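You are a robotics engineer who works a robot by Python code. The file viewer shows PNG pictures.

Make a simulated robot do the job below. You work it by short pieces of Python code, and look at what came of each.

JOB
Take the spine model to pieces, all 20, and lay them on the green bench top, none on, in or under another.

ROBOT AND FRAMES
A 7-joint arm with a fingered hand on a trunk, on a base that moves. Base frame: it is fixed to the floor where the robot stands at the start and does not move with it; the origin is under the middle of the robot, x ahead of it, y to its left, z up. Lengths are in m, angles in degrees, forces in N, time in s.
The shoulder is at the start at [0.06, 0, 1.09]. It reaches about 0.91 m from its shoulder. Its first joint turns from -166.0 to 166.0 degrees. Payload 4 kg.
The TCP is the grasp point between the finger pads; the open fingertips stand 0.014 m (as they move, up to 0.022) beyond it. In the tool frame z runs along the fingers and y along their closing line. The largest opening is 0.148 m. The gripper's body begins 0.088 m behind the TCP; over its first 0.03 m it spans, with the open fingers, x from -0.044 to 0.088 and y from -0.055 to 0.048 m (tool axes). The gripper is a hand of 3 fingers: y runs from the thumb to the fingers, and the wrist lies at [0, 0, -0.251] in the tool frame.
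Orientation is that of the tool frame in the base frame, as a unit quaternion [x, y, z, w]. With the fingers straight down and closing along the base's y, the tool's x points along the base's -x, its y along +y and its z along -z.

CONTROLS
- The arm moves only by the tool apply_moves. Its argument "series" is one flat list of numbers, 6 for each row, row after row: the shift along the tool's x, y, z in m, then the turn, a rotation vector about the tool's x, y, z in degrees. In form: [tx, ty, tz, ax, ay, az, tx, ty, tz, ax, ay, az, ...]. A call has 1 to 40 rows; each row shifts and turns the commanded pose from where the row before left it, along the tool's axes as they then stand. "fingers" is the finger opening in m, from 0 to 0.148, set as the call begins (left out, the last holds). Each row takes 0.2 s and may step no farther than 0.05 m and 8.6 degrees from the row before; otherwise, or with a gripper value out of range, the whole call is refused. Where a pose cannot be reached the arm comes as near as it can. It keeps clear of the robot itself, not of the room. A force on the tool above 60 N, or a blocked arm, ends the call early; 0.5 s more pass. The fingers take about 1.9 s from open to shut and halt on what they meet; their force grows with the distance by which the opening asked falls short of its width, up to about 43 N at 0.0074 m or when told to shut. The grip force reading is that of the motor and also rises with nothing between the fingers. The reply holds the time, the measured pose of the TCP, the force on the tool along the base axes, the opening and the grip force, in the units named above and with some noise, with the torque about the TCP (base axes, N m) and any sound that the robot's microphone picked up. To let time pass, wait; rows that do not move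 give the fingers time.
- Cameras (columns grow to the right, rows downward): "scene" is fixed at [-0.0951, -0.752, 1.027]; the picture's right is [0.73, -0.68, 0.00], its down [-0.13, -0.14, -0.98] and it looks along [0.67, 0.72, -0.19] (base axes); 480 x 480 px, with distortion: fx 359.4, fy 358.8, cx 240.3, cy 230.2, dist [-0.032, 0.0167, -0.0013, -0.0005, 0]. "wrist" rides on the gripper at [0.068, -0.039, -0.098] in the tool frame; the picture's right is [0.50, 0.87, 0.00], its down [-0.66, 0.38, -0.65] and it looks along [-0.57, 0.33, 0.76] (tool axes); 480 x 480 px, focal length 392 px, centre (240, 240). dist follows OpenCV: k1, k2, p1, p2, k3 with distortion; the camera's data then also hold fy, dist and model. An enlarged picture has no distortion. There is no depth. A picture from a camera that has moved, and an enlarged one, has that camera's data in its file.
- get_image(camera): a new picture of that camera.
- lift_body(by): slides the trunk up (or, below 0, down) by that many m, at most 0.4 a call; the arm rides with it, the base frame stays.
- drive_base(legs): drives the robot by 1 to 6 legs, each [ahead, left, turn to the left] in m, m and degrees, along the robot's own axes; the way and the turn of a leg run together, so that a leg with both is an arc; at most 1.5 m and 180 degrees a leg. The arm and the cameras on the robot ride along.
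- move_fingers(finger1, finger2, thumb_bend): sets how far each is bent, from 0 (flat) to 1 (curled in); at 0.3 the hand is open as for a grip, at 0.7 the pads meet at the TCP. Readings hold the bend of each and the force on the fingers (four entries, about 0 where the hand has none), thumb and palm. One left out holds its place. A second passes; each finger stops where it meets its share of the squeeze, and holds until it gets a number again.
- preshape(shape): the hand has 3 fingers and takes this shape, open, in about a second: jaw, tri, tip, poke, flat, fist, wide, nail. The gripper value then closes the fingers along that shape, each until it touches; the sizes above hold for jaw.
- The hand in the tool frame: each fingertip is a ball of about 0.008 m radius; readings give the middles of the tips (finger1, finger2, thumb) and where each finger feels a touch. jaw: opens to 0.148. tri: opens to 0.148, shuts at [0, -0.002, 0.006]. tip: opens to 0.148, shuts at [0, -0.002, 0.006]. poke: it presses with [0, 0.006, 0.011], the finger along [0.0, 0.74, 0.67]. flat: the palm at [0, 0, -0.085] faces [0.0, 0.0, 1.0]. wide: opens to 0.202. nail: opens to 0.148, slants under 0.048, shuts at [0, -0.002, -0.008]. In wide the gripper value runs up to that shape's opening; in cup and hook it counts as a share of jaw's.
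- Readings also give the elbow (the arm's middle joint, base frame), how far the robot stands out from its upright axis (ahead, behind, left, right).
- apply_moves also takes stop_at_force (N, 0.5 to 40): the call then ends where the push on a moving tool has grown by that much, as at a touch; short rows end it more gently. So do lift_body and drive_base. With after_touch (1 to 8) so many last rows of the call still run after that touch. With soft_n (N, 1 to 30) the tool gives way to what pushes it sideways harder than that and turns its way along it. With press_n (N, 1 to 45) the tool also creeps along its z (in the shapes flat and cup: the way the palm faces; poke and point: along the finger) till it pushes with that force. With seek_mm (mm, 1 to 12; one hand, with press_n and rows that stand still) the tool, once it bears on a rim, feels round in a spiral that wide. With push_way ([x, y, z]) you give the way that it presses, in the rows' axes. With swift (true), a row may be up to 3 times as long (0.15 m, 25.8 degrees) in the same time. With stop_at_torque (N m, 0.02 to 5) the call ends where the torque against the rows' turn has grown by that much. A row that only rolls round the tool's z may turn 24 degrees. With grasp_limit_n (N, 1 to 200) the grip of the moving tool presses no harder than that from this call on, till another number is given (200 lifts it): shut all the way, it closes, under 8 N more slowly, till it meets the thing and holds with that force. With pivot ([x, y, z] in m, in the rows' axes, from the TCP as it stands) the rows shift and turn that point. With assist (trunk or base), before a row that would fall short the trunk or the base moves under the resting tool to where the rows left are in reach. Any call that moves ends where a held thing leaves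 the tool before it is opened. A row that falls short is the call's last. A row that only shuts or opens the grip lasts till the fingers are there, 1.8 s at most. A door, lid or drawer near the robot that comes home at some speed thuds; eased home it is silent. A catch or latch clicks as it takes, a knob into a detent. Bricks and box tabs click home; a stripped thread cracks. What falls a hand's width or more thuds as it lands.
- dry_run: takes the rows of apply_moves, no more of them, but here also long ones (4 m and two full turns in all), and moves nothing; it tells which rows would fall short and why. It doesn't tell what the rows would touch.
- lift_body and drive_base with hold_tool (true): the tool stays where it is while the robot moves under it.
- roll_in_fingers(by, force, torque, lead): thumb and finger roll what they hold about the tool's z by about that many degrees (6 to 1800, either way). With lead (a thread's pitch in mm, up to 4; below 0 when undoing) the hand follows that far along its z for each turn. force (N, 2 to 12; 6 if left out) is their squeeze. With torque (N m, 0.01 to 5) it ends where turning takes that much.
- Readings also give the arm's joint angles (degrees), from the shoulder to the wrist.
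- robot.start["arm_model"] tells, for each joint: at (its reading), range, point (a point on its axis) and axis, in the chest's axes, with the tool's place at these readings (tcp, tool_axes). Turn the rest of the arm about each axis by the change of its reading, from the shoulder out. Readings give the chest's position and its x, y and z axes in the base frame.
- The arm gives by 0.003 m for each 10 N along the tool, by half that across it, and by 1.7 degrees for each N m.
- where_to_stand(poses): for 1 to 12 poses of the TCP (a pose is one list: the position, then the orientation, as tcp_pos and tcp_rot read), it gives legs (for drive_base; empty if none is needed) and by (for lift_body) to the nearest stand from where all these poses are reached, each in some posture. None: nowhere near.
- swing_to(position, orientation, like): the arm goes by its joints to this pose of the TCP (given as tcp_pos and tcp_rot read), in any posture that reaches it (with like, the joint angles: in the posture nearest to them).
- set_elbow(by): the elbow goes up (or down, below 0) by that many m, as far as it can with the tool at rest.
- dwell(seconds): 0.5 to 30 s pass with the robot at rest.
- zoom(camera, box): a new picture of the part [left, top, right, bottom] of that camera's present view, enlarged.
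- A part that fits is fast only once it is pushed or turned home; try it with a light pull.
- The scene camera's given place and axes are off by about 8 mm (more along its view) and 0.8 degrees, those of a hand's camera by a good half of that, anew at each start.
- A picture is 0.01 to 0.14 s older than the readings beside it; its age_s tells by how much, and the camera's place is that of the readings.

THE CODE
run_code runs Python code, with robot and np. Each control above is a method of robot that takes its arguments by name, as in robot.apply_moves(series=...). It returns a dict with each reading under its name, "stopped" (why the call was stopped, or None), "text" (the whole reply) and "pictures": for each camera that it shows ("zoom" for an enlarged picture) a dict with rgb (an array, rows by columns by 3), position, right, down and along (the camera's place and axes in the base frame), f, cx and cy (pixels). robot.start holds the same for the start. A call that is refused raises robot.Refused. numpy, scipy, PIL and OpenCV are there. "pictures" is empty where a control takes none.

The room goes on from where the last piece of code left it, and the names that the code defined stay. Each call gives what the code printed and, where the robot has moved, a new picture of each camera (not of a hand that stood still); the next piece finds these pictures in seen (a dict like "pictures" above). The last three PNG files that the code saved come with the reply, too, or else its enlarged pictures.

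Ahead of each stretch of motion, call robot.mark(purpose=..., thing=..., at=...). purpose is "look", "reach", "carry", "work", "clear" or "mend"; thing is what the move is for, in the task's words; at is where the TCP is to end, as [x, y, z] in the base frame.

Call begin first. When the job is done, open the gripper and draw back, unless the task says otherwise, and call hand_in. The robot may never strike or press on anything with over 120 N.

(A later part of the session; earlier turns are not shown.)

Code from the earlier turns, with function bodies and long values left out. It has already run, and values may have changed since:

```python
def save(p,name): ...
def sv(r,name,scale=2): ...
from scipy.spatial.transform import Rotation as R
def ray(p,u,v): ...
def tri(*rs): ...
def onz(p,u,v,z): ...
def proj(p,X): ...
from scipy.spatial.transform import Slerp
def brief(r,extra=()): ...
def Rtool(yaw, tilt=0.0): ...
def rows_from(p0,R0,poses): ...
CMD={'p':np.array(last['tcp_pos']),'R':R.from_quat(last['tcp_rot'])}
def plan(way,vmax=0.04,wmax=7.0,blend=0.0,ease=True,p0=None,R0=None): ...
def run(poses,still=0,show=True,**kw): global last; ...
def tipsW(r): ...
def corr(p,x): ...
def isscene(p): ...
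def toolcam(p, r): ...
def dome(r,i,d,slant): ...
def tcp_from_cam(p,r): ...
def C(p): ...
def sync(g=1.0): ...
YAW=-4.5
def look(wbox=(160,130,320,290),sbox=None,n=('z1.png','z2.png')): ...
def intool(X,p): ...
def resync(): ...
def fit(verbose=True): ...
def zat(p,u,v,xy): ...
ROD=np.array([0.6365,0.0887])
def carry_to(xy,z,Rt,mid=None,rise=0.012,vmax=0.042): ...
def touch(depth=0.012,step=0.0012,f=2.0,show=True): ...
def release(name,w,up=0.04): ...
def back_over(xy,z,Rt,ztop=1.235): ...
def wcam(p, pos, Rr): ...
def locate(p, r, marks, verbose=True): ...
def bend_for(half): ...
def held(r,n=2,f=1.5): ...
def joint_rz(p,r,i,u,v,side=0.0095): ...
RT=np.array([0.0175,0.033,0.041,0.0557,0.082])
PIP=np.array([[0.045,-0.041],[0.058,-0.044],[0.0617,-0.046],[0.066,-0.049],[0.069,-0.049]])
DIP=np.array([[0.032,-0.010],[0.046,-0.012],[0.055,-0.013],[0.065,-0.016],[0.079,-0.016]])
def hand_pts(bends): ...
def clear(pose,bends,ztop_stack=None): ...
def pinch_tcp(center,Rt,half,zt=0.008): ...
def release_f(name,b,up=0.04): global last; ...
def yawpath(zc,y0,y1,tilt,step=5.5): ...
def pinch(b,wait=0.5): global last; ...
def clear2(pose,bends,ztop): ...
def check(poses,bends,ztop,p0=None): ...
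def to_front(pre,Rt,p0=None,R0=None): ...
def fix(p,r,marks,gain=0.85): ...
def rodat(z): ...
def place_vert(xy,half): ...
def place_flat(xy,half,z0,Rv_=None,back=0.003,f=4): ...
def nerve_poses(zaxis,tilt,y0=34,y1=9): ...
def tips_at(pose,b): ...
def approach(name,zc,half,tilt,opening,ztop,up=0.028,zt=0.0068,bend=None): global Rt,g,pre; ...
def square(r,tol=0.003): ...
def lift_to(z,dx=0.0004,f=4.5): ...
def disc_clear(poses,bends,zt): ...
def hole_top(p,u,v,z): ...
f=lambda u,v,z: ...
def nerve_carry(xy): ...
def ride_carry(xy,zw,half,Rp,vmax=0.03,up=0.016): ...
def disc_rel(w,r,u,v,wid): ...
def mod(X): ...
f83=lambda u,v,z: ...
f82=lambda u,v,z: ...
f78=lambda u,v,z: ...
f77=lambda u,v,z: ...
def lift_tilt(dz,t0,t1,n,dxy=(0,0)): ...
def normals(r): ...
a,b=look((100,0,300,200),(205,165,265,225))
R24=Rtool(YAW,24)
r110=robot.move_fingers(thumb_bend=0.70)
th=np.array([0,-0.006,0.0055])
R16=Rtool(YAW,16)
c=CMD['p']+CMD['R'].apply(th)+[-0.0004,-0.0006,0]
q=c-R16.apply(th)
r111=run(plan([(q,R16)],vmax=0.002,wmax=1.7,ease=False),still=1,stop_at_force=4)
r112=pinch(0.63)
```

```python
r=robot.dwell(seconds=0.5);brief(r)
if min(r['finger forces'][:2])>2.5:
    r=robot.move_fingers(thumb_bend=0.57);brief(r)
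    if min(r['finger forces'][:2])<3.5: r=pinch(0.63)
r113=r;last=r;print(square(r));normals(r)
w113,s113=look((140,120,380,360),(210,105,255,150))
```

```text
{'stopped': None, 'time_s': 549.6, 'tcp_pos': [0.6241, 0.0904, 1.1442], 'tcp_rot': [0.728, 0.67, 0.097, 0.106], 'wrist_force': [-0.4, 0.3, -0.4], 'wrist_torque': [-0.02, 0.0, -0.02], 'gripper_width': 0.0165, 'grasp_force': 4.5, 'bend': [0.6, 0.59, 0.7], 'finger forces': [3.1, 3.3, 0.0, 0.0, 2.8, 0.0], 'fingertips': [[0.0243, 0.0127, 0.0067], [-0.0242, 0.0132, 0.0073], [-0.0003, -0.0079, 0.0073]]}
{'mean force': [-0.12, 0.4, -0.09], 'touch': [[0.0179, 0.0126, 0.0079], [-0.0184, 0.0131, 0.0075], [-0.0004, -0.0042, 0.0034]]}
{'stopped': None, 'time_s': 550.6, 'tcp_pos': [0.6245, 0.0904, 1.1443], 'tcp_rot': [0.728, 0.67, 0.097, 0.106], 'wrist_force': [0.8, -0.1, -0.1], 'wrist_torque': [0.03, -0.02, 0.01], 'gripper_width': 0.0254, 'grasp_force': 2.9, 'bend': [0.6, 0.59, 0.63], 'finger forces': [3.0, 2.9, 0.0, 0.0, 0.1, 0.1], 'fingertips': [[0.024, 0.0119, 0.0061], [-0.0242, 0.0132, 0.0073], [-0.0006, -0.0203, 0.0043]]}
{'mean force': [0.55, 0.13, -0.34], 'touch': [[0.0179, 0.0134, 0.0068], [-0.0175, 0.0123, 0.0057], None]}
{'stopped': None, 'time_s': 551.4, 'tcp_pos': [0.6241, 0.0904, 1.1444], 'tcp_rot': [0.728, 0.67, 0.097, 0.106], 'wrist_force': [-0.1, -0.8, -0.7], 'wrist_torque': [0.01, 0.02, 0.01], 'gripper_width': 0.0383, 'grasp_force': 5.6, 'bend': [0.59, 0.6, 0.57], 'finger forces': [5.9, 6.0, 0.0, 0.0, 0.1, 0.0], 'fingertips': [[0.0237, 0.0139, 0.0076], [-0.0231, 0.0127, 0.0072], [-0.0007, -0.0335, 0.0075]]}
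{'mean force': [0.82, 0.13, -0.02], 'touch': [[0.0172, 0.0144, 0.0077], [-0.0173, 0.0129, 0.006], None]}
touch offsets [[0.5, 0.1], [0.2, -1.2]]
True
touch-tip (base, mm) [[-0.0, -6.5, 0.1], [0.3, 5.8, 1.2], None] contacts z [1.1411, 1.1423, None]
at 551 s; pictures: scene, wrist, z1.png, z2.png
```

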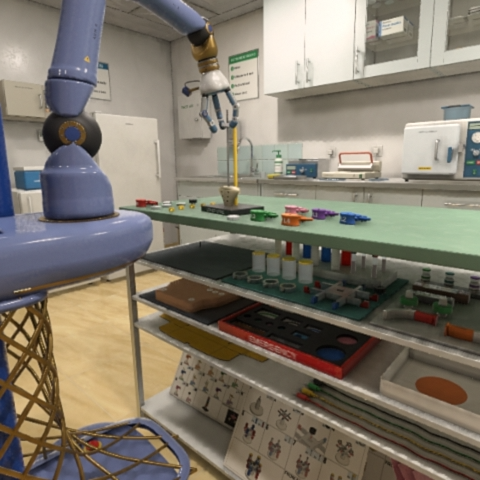

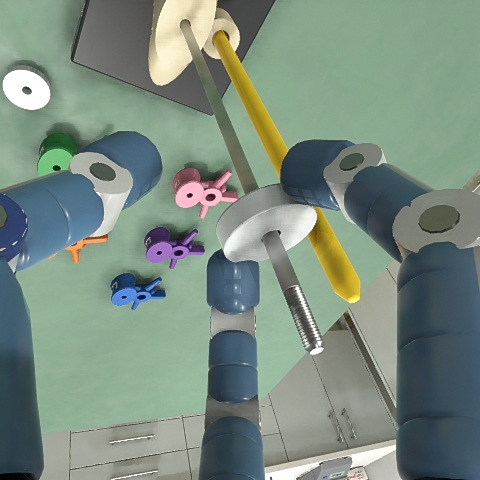

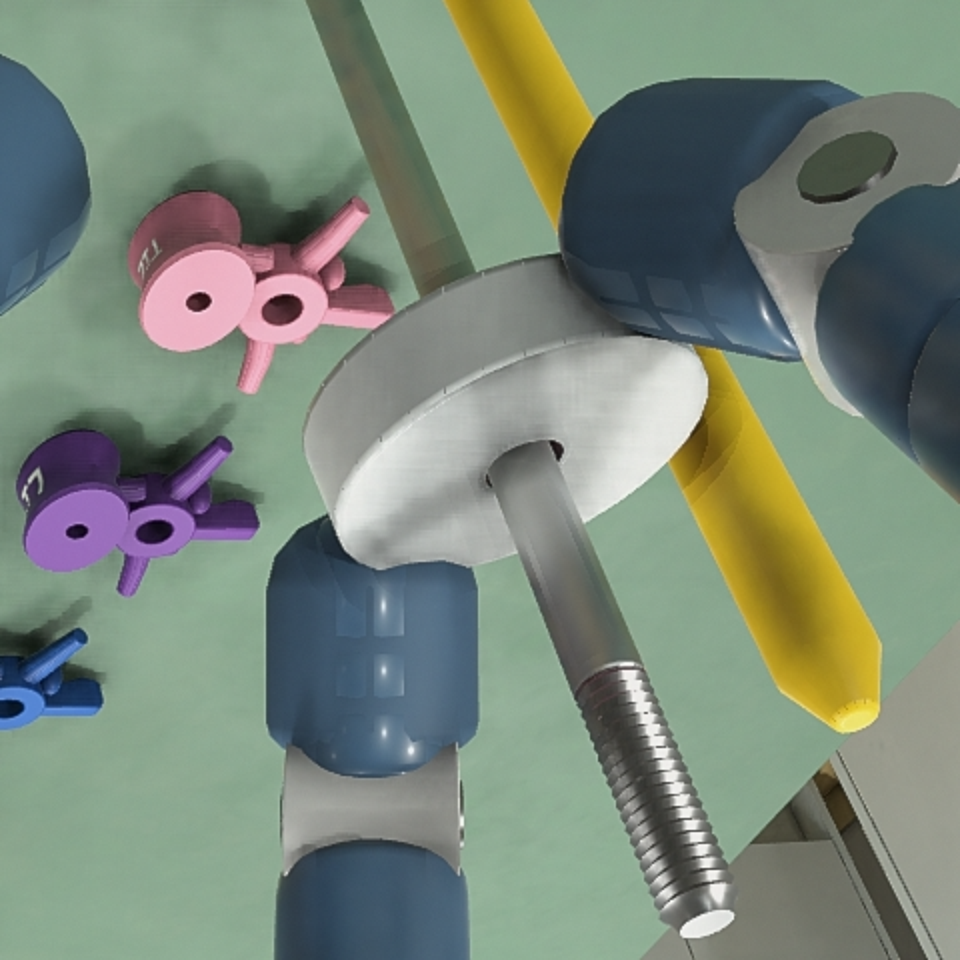

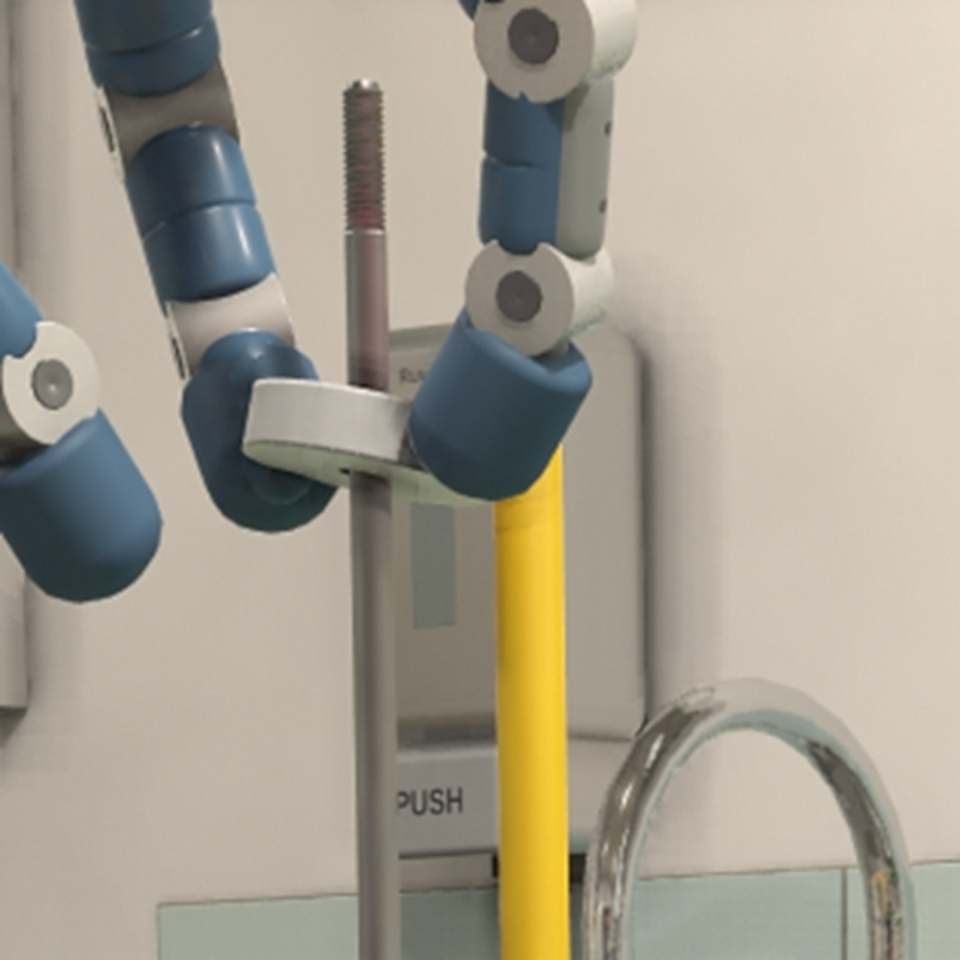

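```python
robot.mark(purpose='carry',thing='sixth disc',at=[0.532,0.16,0.896])
PV=np.array([0,0.0133,0.0073]);c=CMD['p']+CMD['R'].apply(PV);way=[]
for k in range(1,16):
    Rk=Rtool(YAW,16+min(1,k/6)*10);way.append((c+[0.0003,0,0.001+0.069*(k-0.7)/14.3]-Rk.apply(PV),Rk))
r114=run(way,stop_at_force=3.5);normals(r114)
w114,s114=look((140,120,380,360),(200,80,260,140))
```

```text
{'stopped': None, 'time_s': 554.8, 'tcp_pos': [0.6237, 0.0901, 1.2134], 'tcp_rot': [0.717, 0.659, 0.154, 0.167], 'wrist_force': [-0.3, 0.0, -0.2], 'wrist_torque': [0.02, 0.03, 0.0], 'gripper_width': 0.0388, 'grasp_force': 5.8, 'bend': [0.59, 0.6, 0.57], 'finger forces': [5.9, 6.0, 0.1, 0.0, 0.0, 0.0], 'fingertips': [[0.0237, 0.0139, 0.0076], [-0.0231, 0.0127, 0.0072], [-0.0007, -0.0335, 0.0075]]}
{'touch': [[0.0177, 0.0141, 0.0078], [-0.017, 0.0138, 0.0061], None], "joints allow a turn about the tool's z of": [160.0, -180.0]}
   err mm [-1.   0.2  0.4] deg [ 0.02 -0.26 -0.32]
touch-tip (base, mm) [[-0.2, -6.0, -0.1], [1.0, 6.0, 1.5], None] contacts z [1.2127, 1.214, None]
at 555 s; pictures: scene, wrist, z1.png, z2.png
```

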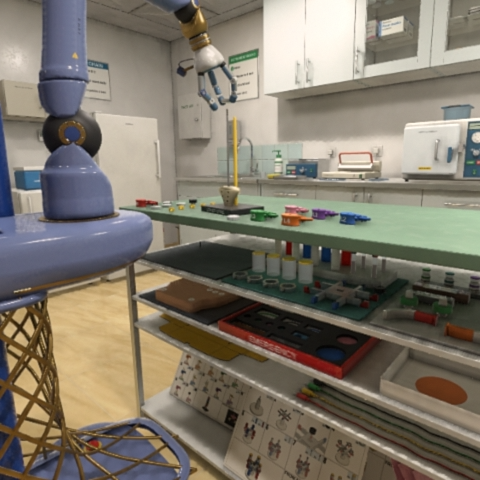

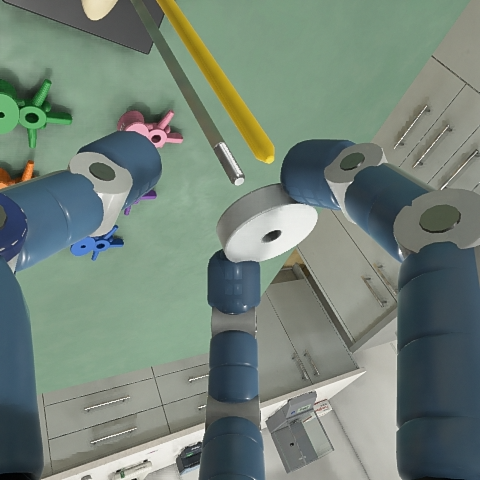

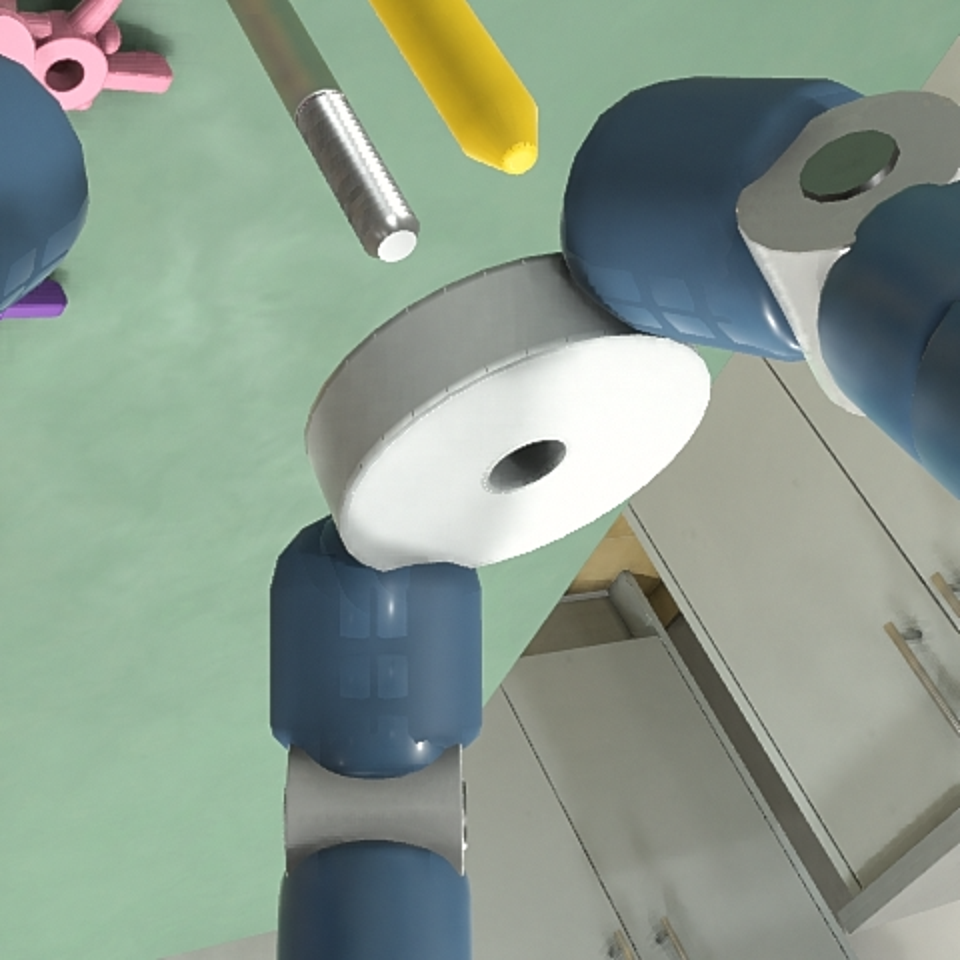

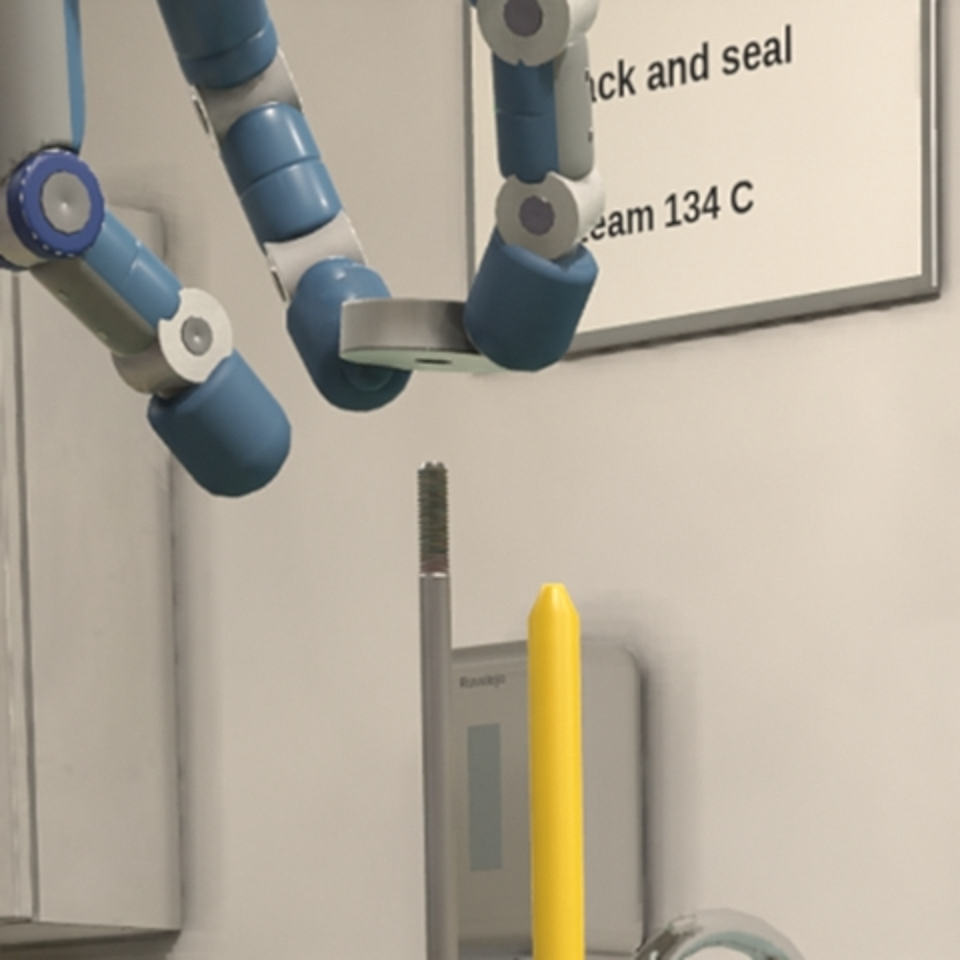

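```python
R0=Rtool(0,0);p=CMD['p'].copy();sl=Slerp([0,1],R.concatenate([CMD['R'],R0]))
xy=[0.545,0.16];t0=pinch_tcp([xy[0]+0.003,xy[1],0.908],R0,0.0233,0.0075);t1=pinch_tcp([*xy,0.8925],R0,0.0233,0.0075)
way=plan([(p+[-0.012,0.008,0.008],sl(0.03)),([0.555,0.145,1.205],sl(0.2)),([t0[0],t0[1],1.10],sl(0.6)),(t0+[0,0,0.06],R0),(t0,R0)],blend=0.018,vmax=0.036)
b=check(way,(0.59,0.59,0.57),0.96);assert min(v[0] for v in b.values())>10
r=run(way)
if held(r):
    r115=run(plan([(t1,R0)],vmax=0.0035,ease=False)+[(t1-[0,0,d],R0) for d in np.arange(1,8)*0.0011],stop_at_force=4)
w115,s115=look((120,100,400,380),(170,180,230,240))
```

```text
clear mm {'rod': (21.9, 'f2_2tip', 0), 'cord': (45.6, 'f2_2tip', 0), 'body': (65.3, 'palm', 11), 'proc': (229.2, 'palm', 11), 'sacrum': (66.5, 'palm', 11), 'plate': (5.3, 'f2_2tip', 11), 'table': (19.5, '', 11)}
Traceback (most recent call last):
  File "code139", line 4, in <module>
    b=check(way,(0.59,0.59,0.57),0.96);assert min(v[0] for v in b.values())>10
                                              ^^^^^^^^^^^^^^^^^^^^^^^^^^^^^^^^
AssertionError
at 555 s; pictures: none, as the robot has not moved
```

```python
r=run(way)
if held(r):
    r115=run(plan([(t1,R0)],vmax=0.0035,ease=False)+[(t1-[0,0,d],R0) for d in np.arange(1,8)*0.0011],stop_at_force=4)
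w115,s115=look((120,100,400,380),(170,180,230,240))
```

```text
{'stopped': None, 'time_s': 557.7, 'tcp_pos': [0.5372, 0.1606, 0.9148], 'tcp_rot': [0.708, 0.706, 0.001, 0.002], 'wrist_force': [0.5, 1.0, -0.8], 'wrist_torque': [0.01, -0.01, 0.03], 'gripper_width': 0.0388, 'grasp_force': 5.8, 'bend': [0.59, 0.6, 0.57], 'finger forces': [5.9, 6.0, 0.0, 0.0, 0.0, 0.0], 'fingertips': [[0.0237, 0.0139, 0.0076], [-0.0231, 0.0127, 0.0072], [-0.0007, -0.0335, 0.0075]]}
{'touch': [[0.018, 0.0137, 0.0082], [-0.0173, 0.0133, 0.0065], None], "joints allow a turn about the tool's z of": [210.0, -250.0]}
   err mm [ 2.7  0.6 -0.7] deg [-0.08 -0.24 -0.16]
{'stopped': "stopped in row 10: the force on the tool changed by as much as was asked; the commanded pose now lies on the row's line, as far along as the tool got", 'time_s': 560.2, 'tcp_pos': [0.5316, 0.1597, 0.8969], 'tcp_rot': [0.708, 0.706, 0.002, 0.002], 'wrist_force': [-0.4, 0.0, 1.6], 'wrist_torque': [0.02, -0.04, 0.01], 'gripper_width': 0.0394, 'grasp_force': 4.6, 'bend': [0.59, 0.6, 0.57], 'finger forces': [5.7, 4.4, 0.0, 0.1, 0.0, 0.0], 'fingertips': [[0.0239, 0.0143, 0.0072], [-0.0219, 0.014, 0.0075], [-0.0007, -0.0335, 0.0075]]}
{'touch': [[0.0196, 0.0145, 0.0105], [-0.0174, 0.0148, 0.0057], None], "joints allow a turn about the tool's z of": [210.0, -250.0], 'stopped in row 10': "the force on the tool changed by as much as was asked; the commanded pose now lies on the row's line, as far along as the tool got"}
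   err mm [ 0.1 -0.3  4.6] deg [ 0.   -0.32 -0.16]
at 560 s; pictures: scene, wrist, z1.png, z2.png
```

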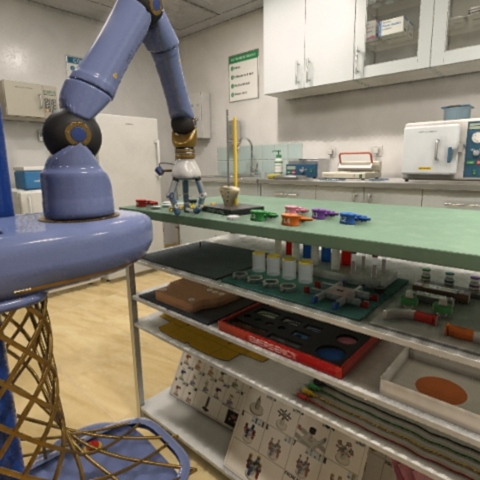

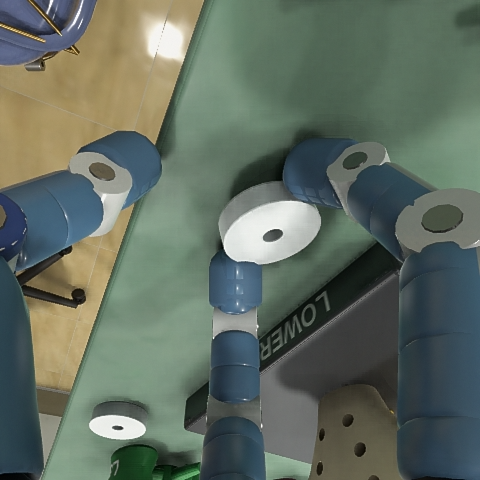

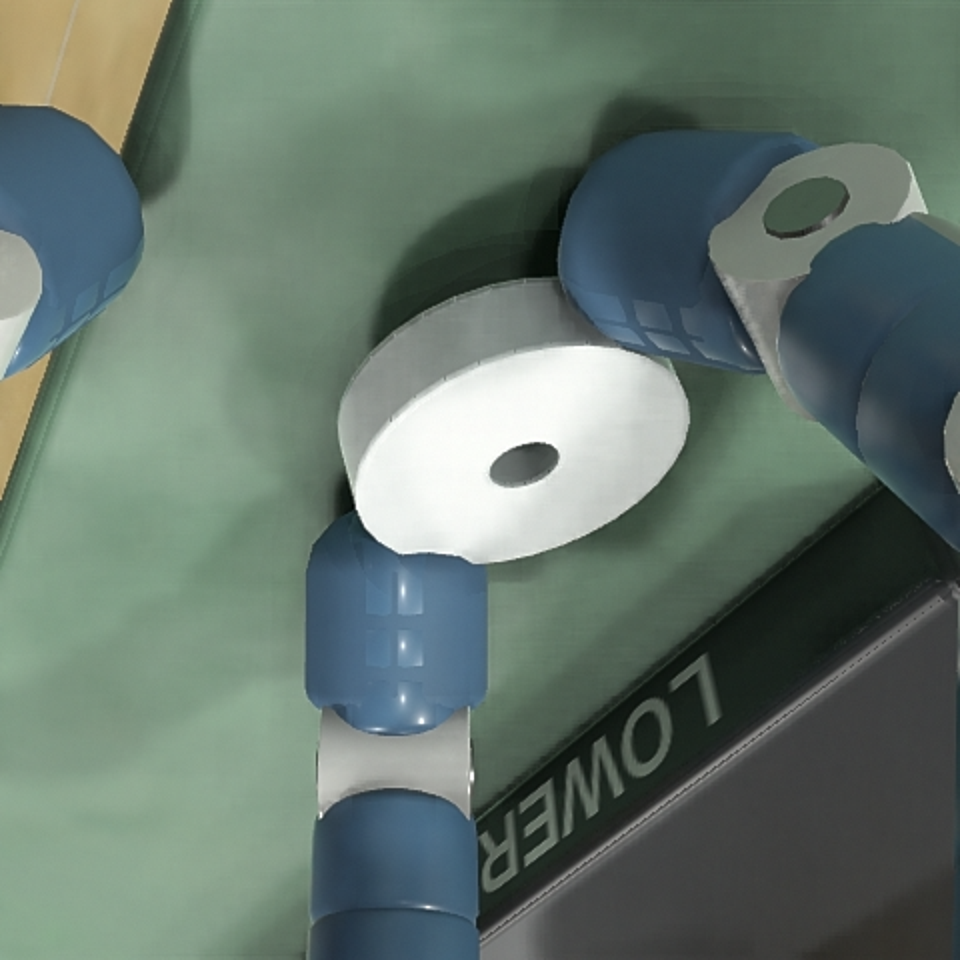

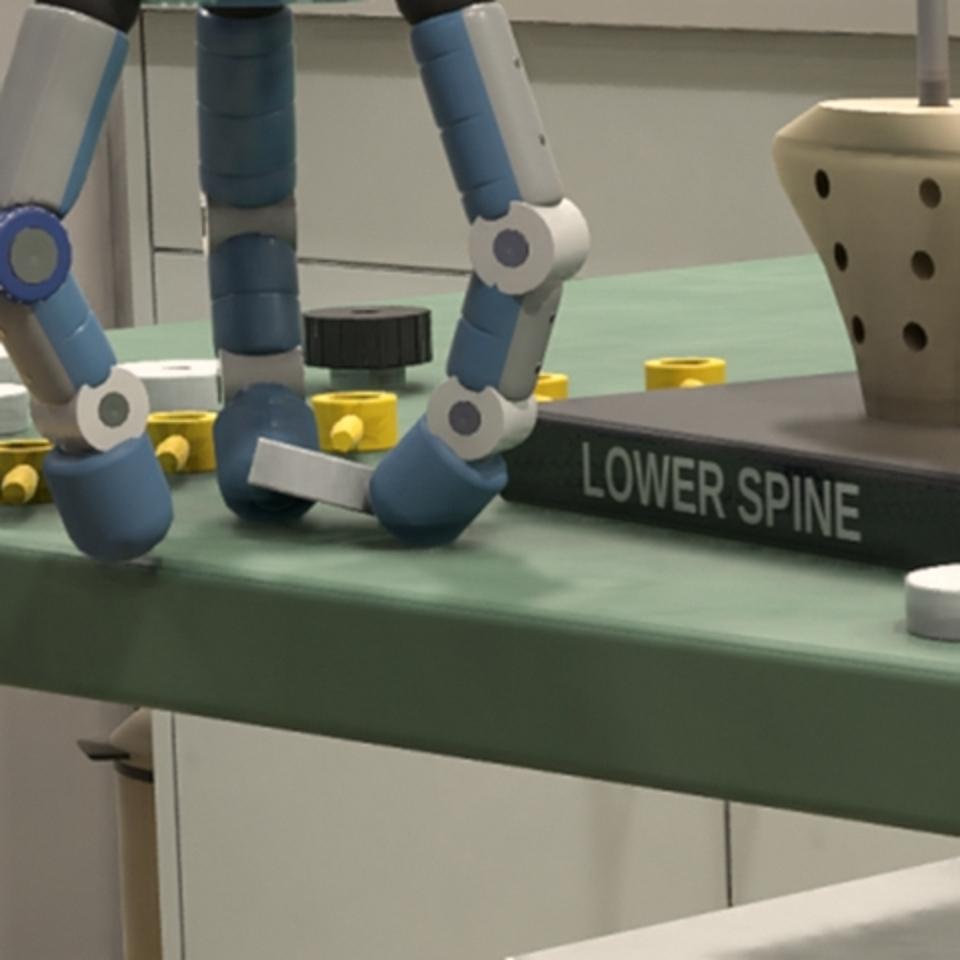

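```python
from scipy.spatial import cKDTree
import itertools,time
SZ=np.array([0.900,0.914,0.930,0.942,0.949,0.952,0.9605]);SA=np.array([.017,.0215,.031,.041,.047,.047,.031]);SB=np.array([.012,.0135,.0155,.0166,.017,.017,.0155])
def cloud(SZ,SA,SB):
    P=[];t=np.linspace(0,2*np.pi,700,endpoint=False)
    for z in np.arange(0.900,0.96051,0.00025):
        P.append(np.c_[np.interp(z,SZ,SB)*np.cos(t),np.interp(z,SZ,SA)*np.sin(t),np.full(len(t),z)])
    for s in np.arange(0.2,1,0.02):P.append(np.c_[s*SB[-1]*np.cos(t),s*SA[-1]*np.sin(t),np.full(len(t),0.9605)])
    t=t[::4]
    for z in np.arange(0.936,0.9551,0.0005):P.append(np.c_[0.0286+0.012*np.cos(t),0.012*np.sin(t),np.full(len(t),z)])
    return np.vstack(P)
CL=cloud(SZ,SA,SB);KD=cKDTree(CL,leafsize=40,balanced_tree=False,compact_nodes=False)
from scipy.ndimage import map_coordinates,distance_transform_edt
gx=np.arange(-0.04,0.06,0.0005);gy=np.arange(-0.07,0.07,0.0005);gz=np.arange(0.895,0.985,0.0005)
X,Y,Z=np.meshgrid(gx,gy,gz,indexing='ij')
ins=((X/np.interp(Z,SZ,SB))**2+(Y/np.interp(Z,SZ,SA))**2<=1)&(Z>=0.9)&(Z<=0.9605)|(((X-0.0286)**2+Y**2<=0.012**2)&(Z>=0.936)&(Z<=0.955))
SDF=(distance_transform_edt(~ins)*0.0005-0.00015).astype(np.float32);del X,Y,Z
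def sdf(P):
    return map_coordinates(SDF,[(P[...,0]-gx[0])/0.0005,(P[...,1]-gy[0])/0.0005,(P[...,2]-gz[0])/0.0005],order=1,mode='constant',cval=0.05)
RR=np.arange(0.078,0.0115,-0.0005)
def digit(i):
    a=np.radians([30,150,270][i]);e=np.array([np.cos(a),np.sin(a),0]);out=[]
    for rr in RR:
        D=np.array([np.interp(rr,RT,DIP[:,k]) for k in(0,1)]);T=np.array([rr,0.007])
        out.append([e*q[0]+[0,0,q[1]] for q in (T+(D-T)*t for t in np.linspace(0,1,11))])
    return np.array(out)
DG=np.array([digit(i) for i in range(3)])
def contacts(c,Rm,rad=0.0065):
    P=DG@Rm.T+c;d=sdf(P);o=[]
    for i in range(3):
        m=d[i].min(1);k=np.nonzero(m<=rad)[0]
        if len(k)==0 or k[0]==0:return None
        k=k[0];j=d[i,k].argmin();q=P[i,k,j];_,n=KD.query(q);p=CL[n];v=p-q;o.append((p,v/np.linalg.norm(v),RR[k],j))
    return o
rs=np.random.RandomState(0);LAM=np.abs(rs.randn(1500,3));LAM[750:,:]=rs.randn(750,3)+1;LAM/=np.abs(LAM).sum(1,keepdims=True)
def need(o,W=0.9,Ntot=20):
    p=np.array([x[0] for x in o]);n=np.array([x[1] for x in o]);com=np.array([0.002,0,0.937])
    G=np.zeros((6,9))
    for i in range(3):
        r=p[i]-com;G[:3,3*i:3*i+3]=np.eye(3);G[3:,3*i:3*i+3]=[[0,-r[2],r[1]],[r[2],0,-r[0]],[-r[1],r[0],0]]
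    f0=np.linalg.lstsq(G,[0,0,W,0,0,0],rcond=None)[0].reshape(3,3);B=np.zeros((3,3,3))
    for k,(i,j) in enumerate([(0,1),(0,2),(1,2)]):
        u=p[j]-p[i];u/=np.linalg.norm(u);B[k,i]=u;B[k,j]=-u
    F=np.einsum('sk,kij->sij',LAM,B);N=(F*n).sum(2).sum(1);ok=N>0.05;F=F[ok]*(Ntot/N[ok])[:,None,None]+f0
    Fn=np.linalg.norm(F,axis=2);ang=np.degrees(np.arccos(np.clip((F*n).sum(2)/Fn,-1,1)));m=ang.max(1)+100*(Fn.min(1)<2.5);s=m.argmin()
    return m[s],np.round(ang[s]),np.round(Fn[s],1)
def pose_m(yaw,tilt,ap,lat,z):
    Rm=Rtool(yaw,tilt).as_matrix();return np.array([ap,lat,z])-Rm@[0,0,0.0065],Rm
for nm,a in [('first grip',(0,28,-0.010,0,0.938)),('second grip',(0,26,-0.011,0,0.9428))]:
    o=contacts(*pose_m(*a));print(nm,need(o),[(np.round(x[0],4).tolist(),np.round(x[1],2).tolist(),round(x[2],4),x[3]) for x in o])
```

```text
first grip (np.float64(34.284951150359824), array([29., 28., 34.]), array([ 6.8,  6.4, 10.3])) [([0.0079, 0.0416, 0.9497], [-0.84, -0.55, -0.0], np.float64(0.052), np.int64(0)), ([0.0079, -0.0416, 0.9497], [-0.84, 0.55, -0.0], np.float64(0.052), np.int64(0)), ([-0.0156, 0.0, 0.9315], [1.0, 0.0, 0.08], np.float64(0.014), np.int64(0))]
second grip (np.float64(27.451860617612166), array([12., 11., 27.]), array([6.2, 5.8, 9.1])) [([0.0078, 0.0418, 0.952], [-0.77, -0.57, -0.29], np.float64(0.0525), np.int64(0)), ([0.0078, -0.0418, 0.952], [-0.77, 0.57, -0.29], np.float64(0.0525), np.int64(0)), ([-0.0162, 0.0, 0.9372], [1.0, 0.0, 0.09], np.float64(0.013), np.int64(0))]
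at 560 s; pictures: none, as the robot has not moved
```

```python
PALM,_N=hand_pts((0.5,0.5,0.5));PALM=PALM[np.isin(_N,['palm','body','wrist','cam'])]
def links(i,rr):
    a=np.radians([30,150,270][i]);e=np.array([np.cos(a),np.sin(a),0])
    J=np.array([(0.038,-0.091),[np.interp(rr,RT,PIP[:,k]) for k in(0,1)],[np.interp(rr,RT,DIP[:,k]) for k in(0,1)],(rr,0.007)]);o=[]
    for k in range(3):
        for t in np.linspace(0,1,7):
            q=J[k]*(1-t)+J[k+1]*t;o.append(np.r_[e*q[0]+[0,0,q[1]],0.011 if k<2 else 0.0105-0.0025*t,k])
    return np.array(o)
def clr(c,Rm,rad):
    L=np.vstack([links(i,rad[i]) for i in range(3)]);P=np.vstack([L[:,:4],PALM]);X=P[:,:3]@Rm.T+c
    rod=np.where(X[:,2]<1.2,np.hypot(X[:,0],X[:,1])-0.003-P[:,3],1).min();cord=np.where(X[:,2]<1.18,np.hypot(X[:,0]-0.0286,X[:,1])-0.005-P[:,3],1).min()
    m=L[:,4]<2;body=(sdf(X[:len(L)][m])-L[m,3]).min();plate=(X[:,2]-P[:,3]).min()-0.9
    return np.array([rod,cord,body,plate])*1000
def palm_ok(c,Rm):
    X=PALM[:,:3]@Rm.T+c
    return min(np.where(X[:,2]<1.2,np.hypot(X[:,0],X[:,1])-0.003-PALM[:,3],1).min(),np.where(X[:,2]<1.18,np.hypot(X[:,0]-0.0286,X[:,1])-0.005-PALM[:,3],1).min())>=0.0045
t0_=time.time();RES=[]
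for yaw in (0,10,20,30,40,50,60,75,90):
  for ap in np.arange(-0.016,0.0061,0.004):
    for lat in np.arange(-0.032,0.0081,0.004):
        tl=next((t for t in range(12,42,1) if palm_ok(*pose_m(yaw,t,ap,lat,0.94))),None)
        if tl is None:continue
        for z in np.arange(0.926,0.9501,0.003):
            c,Rm=pose_m(yaw,tl,ap,lat,z);o=contacts(c,Rm)
            if o is None or o[2][2]<0.0135:continue
            try:m=need(o)
            except Exception:continue
            if m[0]<26:
                k=clr(c,Rm,[x[2] for x in o]);RES.append((m[0],yaw,tl,round(ap,4),round(lat,4),round(z,4),m[1],m[2],np.round(k,1),[round(x[2],4) for x in o]))
    if time.time()-t0_>100:break
RES.sort(key=lambda x:x[0]);print(len(RES),time.time()-t0_,yaw)
for x in [x for x in RES if x[8].min()>2][:30]:print(np.round(x[0],1),*x[1:9],[float(v) for v in x[9]])
```

```text
649 7.349424362182617 90
6.9 75 27 -0.008 -0.008 0.944 [7. 7. 1.] [7.  9.7 3.5] [ 5.7  5.2  5.4 23.3] [0.021, 0.057, 0.027]
7.2 75 29 -0.008 -0.004 0.944 [7. 7. 5.] [4.3 9.6 6.2] [ 5.4  5.1  5.7 21.3] [0.021, 0.056, 0.0295]
7.7 75 25 -0.008 -0.012 0.929 [6. 8. 7.] [8.1 9.6 2.6] [ 5.9  5.3  4.3 13.2] [0.0195, 0.0575, 0.0175]
7.8 75 25 -0.008 -0.012 0.932 [7. 8. 6.] [8.1 9.7 2.5] [ 5.9  5.3  6.1 15.5] [0.02, 0.0575, 0.019]
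7.9 75 25 -0.008 -0.012 0.926 [8. 8. 6.] [8.1 9.6 2.6] [ 5.9  5.3  2.9 10.8] [0.0195, 0.0575, 0.016]
8.0 75 25 -0.008 -0.012 0.935 [7. 8. 8.] [8.1 9.6 2.6] [ 5.9  5.3  5.9 18.1] [0.0205, 0.0575, 0.02]
8.2 75 25 -0.004 -0.012 0.935 [8. 8. 1.] [8.2 9.5 2.6] [ 4.8  5.5  5.8 16.8] [0.026, 0.0535, 0.023]
8.3 75 25 -0.008 -0.012 0.944 [8. 6. 4.] [7.7 9.8 2.7] [ 5.9  5.3  5.3 25.2] [0.021, 0.0575, 0.0245]
8.3 75 25 -0.004 -0.012 0.926 [7. 8. 6.] [8.2 9.6 2.6] [4.8 5.5 4.2 9.5] [0.025, 0.0535, 0.019]
8.3 75 25 -0.004 -0.012 0.929 [7. 8. 3.] [8.2 9.5 2.6] [ 4.8  5.5  5.3 12.1] [0.025, 0.0535, 0.02]
8.4 75 25 -0.004 -0.012 0.932 [7. 8. 2.] [8.2 9.5 2.6] [ 4.8  5.5  6.2 14.5] [0.0255, 0.0535, 0.0215]
8.4 75 25 -0.004 -0.012 0.938 [8. 8. 6.] [8.2 9.6 2.6] [ 4.8  5.5  5.4 19.2] [0.0265, 0.0535, 0.0245]
8.8 75 25 -0.008 -0.012 0.938 [8. 9. 6.] [7.7 9.8 2.7] [ 5.9  5.3  5.6 20.5] [0.021, 0.0575, 0.0215]
8.9 75 25 -0.008 -0.012 0.941 [8. 9. 4.] [7.7 9.8 2.7] [ 5.9  5.3  5.3 22.8] [0.021, 0.0575, 0.023]
9.0 75 25 -0.004 -0.012 0.941 [9. 9. 9.] [8.1 9.8 2.5] [ 4.8  5.5  5.  21.6] [0.0265, 0.0535, 0.026]
9.1 75 26 -0.012 -0.008 0.944 [9. 7. 8.] [6.1 9.8 4.3] [ 4.9  4.7  5.1 25.7] [0.0155, 0.0605, 0.0225]
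9.1 75 24 -0.012 -0.012 0.938 [8. 9. 4.] [7.7 9.9 2.7] [ 5.1  5.2  5.3 22.4] [0.0155, 0.0615, 0.0175]
9.2 90 25 0.004 -0.016 0.926 [7. 9. 7.] [9.  8.7 2.6] [ 8.2  5.5  4.7 10.6] [0.03, 0.0485, 0.0165]
9.2 90 25 0.004 -0.016 0.929 [9. 9. 7.] [8.9 8.4 3.2] [ 8.2  5.5  5.5 12.7] [0.0305, 0.0485, 0.0185]
9.2 75 24 -0.012 -0.012 0.932 [9. 9. 2.] [7.7 9.9 2.7] [ 5.1  5.2  4.7 17.4] [0.0145, 0.0615, 0.015]
9.3 90 25 0.004 -0.016 0.932 [9. 9. 9.] [9.  8.7 2.7] [ 8.2  5.5  5.2 15.1] [0.0305, 0.0485, 0.02]
9.3 75 24 -0.012 -0.012 0.935 [8. 9. 3.] [7.7 9.9 2.7] [ 5.1  5.2  6.5 20. ] [0.0145, 0.0615, 0.016]
9.4 75 25 -0.004 -0.012 0.944 [9. 9. 7.] [8.1 9.7 2.5] [ 4.8  5.5  4.9 23.9] [0.0265, 0.0535, 0.0275]
9.6 75 27 -0.004 -0.008 0.941 [10. 10.  6.] [7.2 9.3 3.9] [ 4.7  5.2  5.3 19.6] [0.0265, 0.053, 0.0285]
9.6 75 24 -0.012 -0.012 0.944 [10.  4.  9.] [7.  9.8 3.3] [ 5.1  5.2  5.  27.4] [0.0155, 0.0615, 0.02]
9.6 75 27 -0.004 -0.008 0.929 [ 9. 10.  4.] [7.1 9.3 4. ] [4.7 5.2 4.4 9.9] [0.025, 0.053, 0.0235]
9.6 90 25 0.004 -0.016 0.935 [10.  9. 10.] [9.  8.7 2.7] [ 8.2  5.5  4.6 17.5] [0.031, 0.0485, 0.0215]
9.7 90 22 -0.008 -0.02 0.932 [10. 10. 10.] [5.7 9.5 5.2] [ 6.8  4.8  3.6 17.9] [0.0155, 0.061, 0.015]
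9.7 75 27 -0.004 -0.008 0.932 [10. 10.  4.] [7.2 9.4 3.8] [ 4.7  5.2  6.1 12.4] [0.025, 0.053, 0.0245]
9.7 75 27 -0.004 -0.008 0.935 [ 9. 10.  5.] [7.2 9.3 3.9] [ 4.7  5.2  6.4 14.8] [0.0255, 0.053, 0.026]
at 560 s; pictures: none, as the robot has not moved
```

```python
def robust(x,d=0.0015):
    _,yaw,tl,ap,lat,z=x[:6];w=[]
    for e in [(d,0,0),(-d,0,0),(0,d,0),(0,-d,0),(0,0,1.5*d),(0,0,-1.5*d)]:
        o=contacts(*pose_m(yaw,tl,ap+e[0],lat+e[1],z+e[2]))
        w.append(90 if o is None else need(o)[0])
    return max(w)
RB={}
for yaw in (0,10,20,30,40,50,60,75,90):
    L=[x for x in RES if x[1]==yaw and x[8].min()>2.5][:40]
    L=sorted([(robust(x),x) for x in L],key=lambda t:t[0]);RB[yaw]=L
    for w,x in L[:3]:
        o=contacts(*pose_m(*x[1:6]))
        print(round(w,1),np.round(x[0],1),*x[1:9],[float(v) for v in x[9]]);print('      ',[(np.round(q[0]*1000-[0,0,900]).astype(int).tolist(),np.round(q[1],2).tolist(),int(q[3])) for q in o])
```

```text
26.8 23.8 0 28 -0.008 0.004 0.947 [23. 23. 24.] [5.6 6.1 9.7] [ 5.6 27.8 14.8 30.8] [0.0445, 0.0485, 0.0165]
       [([8, 40, 53], [-0.6, -0.42, -0.68], 0), ([9, -36, 54], [-0.68, 0.38, -0.63], 0), ([-16, 4, 39], [0.99, -0.03, 0.11], 0)]
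26.9 24.1 0 28 -0.008 -0.004 0.947 [22. 24. 24.] [5.5 6.3 9.7] [ 5.6 27.8 14.8 30.8] [0.0485, 0.0445, 0.0165]
       [([9, 36, 54], [-0.68, -0.38, -0.63], 0), ([8, -40, 53], [-0.6, 0.42, -0.68], 0), ([-16, -4, 39], [0.99, 0.03, 0.11], 0)]
28.2 25.3 0 32 0.0 -0.02 0.95 [24. 17. 25.] [ 6.5  4.6 10.4] [ 4.8  8.1 11.9 28.9] [0.045, 0.027, 0.024]
       [([14, 17, 59], [-0.89, -0.25, -0.38], 0), ([8, -41, 52], [-0.59, 0.38, -0.71], 0), ([-14, -18, 38], [0.95, 0.25, 0.18], 0)]
25.8 23.3 10 30 0.0 -0.024 0.95 [14. 21. 23.] [ 3.3  7.2 10.6] [ 5.4 16.8 14.4 30.6] [0.0545, 0.0235, 0.022]
       [([11, 24, 59], [-0.72, -0.38, -0.57], 0), ([9, -40, 52], [-0.74, 0.4, -0.54], 0), ([-13, -25, 40], [0.91, 0.34, 0.22], 0)]
26.2 23.5 10 30 0.0 -0.02 0.95 [14. 20. 23.] [ 3.4  7.1 10.6] [ 4.7 18.9 14.2 30.1] [0.0525, 0.0255, 0.023]
       [([10, 26, 59], [-0.7, -0.39, -0.6], 0), ([10, -38, 52], [-0.72, 0.35, -0.6], 0), ([-14, -22, 39], [0.94, 0.29, 0.19], 0)]
26.3 24.6 10 33 0.004 -0.02 0.95 [23. 16. 25.] [ 5.6  5.2 10.5] [ 6.1 13.8 12.5 26.6] [0.0475, 0.0215, 0.0275]
       [([12, 22, 59], [-0.79, -0.33, -0.52], 0), ([11, -35, 52], [-0.78, 0.3, -0.54], 0), ([-13, -22, 36], [0.92, 0.32, 0.22], 0)]
28.0 25.6 20 32 0.004 -0.012 0.95 [24. 26. 26.] [ 3.4  7.4 11. ] [ 5.2 15.1 10.8 25.7] [0.05, 0.022, 0.03]
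       [([6, 33, 58], [-0.45, -0.44, -0.78], 0), ([14, -25, 53], [-0.89, 0.23, -0.39], 0), ([-13, -19, 35], [0.94, 0.27, 0.2], 0)]
26.0 25.2 40 32 -0.008 0.008 0.938 [24. 24. 25.] [ 6.1 10.5  5.5] [ 5.8  5.4 12.  18.4] [0.034, 0.0555, 0.021]
       [([-10, 37, 49], [0.85, -0.41, 0.34], 0), ([37, -9, 52], [-0.68, 0.73, 0.03], 0), ([-15, -3, 27], [0.99, 0.06, 0.12], 0)]
26.2 25.7 40 33 -0.004 0.008 0.941 [15. 25. 26.] [ 4.9 10.2  6.7] [ 4.5  5.5 12.4 17.9] [0.0395, 0.0525, 0.027]
       [([-8, 42, 51], [0.83, -0.55, -0.01], 0), ([37, -8, 55], [-0.76, 0.65, 0.02], 0), ([-15, -6, 27], [0.99, 0.11, 0.14], 0)]
26.2 24.2 40 30 -0.012 0.008 0.941 [23. 23. 24.] [ 6.6 10.5  4.7] [ 5.4  5.4 12.1 24.8] [0.028, 0.0585, 0.0155]
       [([-12, 32, 49], [0.92, -0.32, 0.23], 0), ([36, -9, 55], [-0.63, 0.77, -0.03], 0), ([-16, 0, 33], [0.99, 0.03, 0.11], 0)]
20.3 20.0 50 31 -0.012 0.008 0.941 [ 7. 11. 20.] [ 3.  10.1  7.5] [ 4.7  5.3 10.  23. ] [0.0215, 0.0615, 0.0185]
       [([-14, 26, 47], [0.96, -0.23, 0.18], 0), ([40, -4, 55], [-0.92, 0.32, -0.22], 0), ([-16, -3, 32], [0.99, 0.07, 0.11], 0)]
20.7 19.2 50 31 -0.012 0.008 0.929 [ 3. 18. 19.] [ 4.6 10.3  6.1] [ 4.7  5.3  4.2 12.3] [0.017, 0.0615, 0.016]
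       [([-13, 21, 34], [0.91, -0.32, 0.24], 0), ([40, -4, 44], [-0.95, 0.32, 0.01], 0), ([-14, -2, 21], [0.99, 0.04, 0.14], 0)]
21.0 20.6 50 31 -0.012 0.008 0.932 [ 3. 20. 21.] [ 3.9 10.4  6.9] [ 4.7  5.3  5.8 15.1] [0.0185, 0.0615, 0.0165]
       [([-13, 23, 38], [0.93, -0.31, 0.22], 0), ([40, -4, 47], [-0.95, 0.32, 0.01], 0), ([-15, -2, 24], [0.99, 0.03, 0.11], 0)]
15.5 14.7 60 29 -0.004 -0.004 0.926 [14. 13. 15.] [7.8 9.6 3.3] [5.  5.1 5.  6.4] [0.0295, 0.051, 0.023]
       [([-13, 18, 34], [0.94, -0.27, 0.2], 0), ([40, -4, 38], [-0.92, 0.38, 0.01], 0), ([-9, -18, 16], [0.77, 0.55, 0.32], 0)]
15.6 15.6 60 29 -0.004 -0.004 0.932 [16. 16. 15.] [7.1 9.8 4. ] [ 5.   5.1  7.1 11.4] [0.031, 0.051, 0.025]
       [([-14, 20, 40], [0.96, -0.22, 0.18], 0), ([40, -4, 44], [-0.92, 0.38, 0.01], 0), ([-9, -19, 21], [0.82, 0.5, 0.28], 0)]
15.7 13.9 60 29 -0.004 -0.004 0.929 [14. 13. 14.] [7.8 9.6 3.3] [5.  5.1 5.7 8.9] [0.03, 0.051, 0.024]
       [([-14, 19, 37], [0.95, -0.27, 0.18], 0), ([40, -4, 41], [-0.92, 0.38, 0.01], 0), ([-9, -19, 19], [0.79, 0.52, 0.32], 0)]
9.9 7.7 75 25 -0.008 -0.012 0.929 [6. 8. 7.] [8.1 9.6 2.6] [ 5.9  5.3  4.3 13.2] [0.0195, 0.0575, 0.0175]
       [([-16, 1, 33], [1.0, -0.03, 0.09], 0), ([41, 0, 40], [-1.0, -0.01, -0.03], 0), ([-8, -23, 23], [0.69, 0.62, 0.37], 0)]
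10.0 7.8 75 25 -0.008 -0.012 0.932 [7. 8. 6.] [8.1 9.7 2.5] [ 5.9  5.3  6.1 15.5] [0.02, 0.0575, 0.019]
       [([-16, 1, 36], [1.0, -0.02, 0.08], 0), ([41, 0, 43], [-1.0, -0.01, -0.03], 0), ([-8, -24, 26], [0.7, 0.63, 0.34], 0)]
10.2 8.2 75 25 -0.004 -0.012 0.935 [8. 8. 1.] [8.2 9.5 2.6] [ 4.8  5.5  5.8 16.8] [0.026, 0.0535, 0.023]
       [([-16, 5, 41], [0.99, -0.06, 0.11], 0), ([41, 0, 46], [-1.0, -0.01, 0.02], 0), ([-6, -27, 27], [0.56, 0.71, 0.42], 0)]
11.6 9.3 90 25 0.004 -0.016 0.932 [9. 9. 9.] [9.  8.7 2.7] [ 8.2  5.5  5.2 15.1] [0.0305, 0.0485, 0.02]
       [([-16, -2, 38], [1.0, 0.04, 0.08], 0), ([40, 4, 42], [-0.95, -0.3, 0.03], 0), ([2, -28, 26], [-0.26, 0.84, 0.48], 0)]
11.8 9.2 90 25 0.004 -0.016 0.929 [9. 9. 7.] [8.9 8.4 3.2] [ 8.2  5.5  5.5 12.7] [0.0305, 0.0485, 0.0185]
       [([-16, -2, 35], [1.0, 0.01, 0.08], 0), ([40, 4, 39], [-0.95, -0.3, 0.03], 0), ([2, -27, 24], [-0.25, 0.83, 0.5], 0)]
12.5 10.6 90 22 0.004 -0.02 0.929 [10.  4. 11.] [9.2 8.6 2.5] [ 6.8  4.8  5.8 14.9] [0.03, 0.0495, 0.015]
       [([-16, -5, 35], [0.99, 0.09, 0.09], 0), ([40, 2, 38], [-0.99, -0.15, 0.03], 0), ([2, -28, 26], [-0.25, 0.84, 0.48], 0)]
at 560 s; pictures: none, as the robot has not moved
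```

```python
TS=25;Rt=Rtool(YAW-90,TS);e=np.array([np.cos(np.radians(YAW)),np.sin(np.radians(YAW)),0]);l=np.array([-e[1],e[0],0])
HS=0.0352
g=pinch_tcp(np.r_[ROD,0.9455]+0.01225*e-0.0008*l,Rt,HS,0.0072);print('g',g)
B=(0.468,0.468,0.55)
Rm=Rtool(-90,TS).as_matrix();cm=np.r_[mod(g),g[2]]
print('clear at grip (rod,cord,body,plate)',clr(cm,Rm,[0.0407,0.0407,0.036]),'open',clr(cm,Rm,[0.051,0.051,0.036]))
o=contacts(cm,Rm);print(None if o is None else [(np.round(q[0]*1000-[0,0,900]).astype(int).tolist(),np.round(q[1],2).tolist(),round(float(q[2]),4)) for q in o])
pre=g+0.05*l+[0,0,0.036];mid=g+0.02*l+[0,0,0.014]
for s in np.linspace(0,1,6):
    q=g+(pre-g)*s;c_=np.r_[mod(q),q[2]];L=np.vstack([links(i,r_) for i,r_ in enumerate([0.051,0.051,0.036])])
    print(round(s,1),np.round(clr(c_,Rm,[0.051,0.051,0.036]),1),round(float((sdf(L[:,:3]@Rm.T+c_)-L[:,3]).min()*1000),1))
p=CMD['p'].copy();Rn=CMD['R'];sl=Slerp([0,1],R.concatenate([Rn,Rt]))
way=plan([(p+[0,0,0.008],Rn),(p+[0.003,0.005,0.045],sl(0.04)),([0.575,0.20,0.985],sl(0.45)),(pre+[-0.005,0.04,0.018],sl(0.95)),(pre+0.012*l+[0,0,0.007],Rt),(pre,Rt)],blend=0.014,vmax=0.03,wmax=7.5)
print(len(way));check(way,B,0.96)
top=g+[0,0,0.307]
print(robot.dry_run(series=rows_from(CMD['p'],CMD['R'],way+[(g,Rt)]+[(g+(top-g)*s,Rt) for s in (0.25,0.5,0.75,0.9,1)]+[(top+[0,0,0.012],Rt)]))['text'][:900])
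```

```text
g [0.6503 0.1083 0.9434]
clear at grip (rod,cord,body,plate) [10.0837  5.9117  9.4557 13.8782] open [10.0837  8.086  39.     13.8782]
[([41, 0, 45], [-1.0, -0.0, -0.01], 0.04), ([-17, -1, 46], [1.0, -0.02, 0.06], 0.0405), ([8, 29, 33], [-0.69, -0.56, 0.45], 0.0165)]
0.0 [10.1  8.1 39.  13.9] 7.3
0.2 [20.1 15.2 39.  21.1] 7.3
0.4 [24.1 18.4 39.  28.3] 9.5
0.6 [29.3 24.1 39.  35.5] 14.2
0.8 [36.1 31.4 39.  42.7] 21.2
1.0 [43.8 39.6 39.  49.9] 29.6
16
clear mm {'rod': (43.8, 'f2_2tip', 15), 'cord': (39.5, 'f1_2tip', 15), 'body': (34.9, 'f2_2tip', 15), 'proc': (36.1, 'f1_2tip', 15), 'sacrum': (26.0, 'f2_2tip', 15), 'plate': (-13.8, 'f2_2tip', 0), 'table': (5.4, '', 0)}
every row is in reach
fingertips at the last pose, as now bent (base frame): [[0.674, 0.091, 1.261], [0.628, 0.095, 1.261], [0.653, 0.136, 1.241]]
at 560 s; pictures: scene, wrist
```

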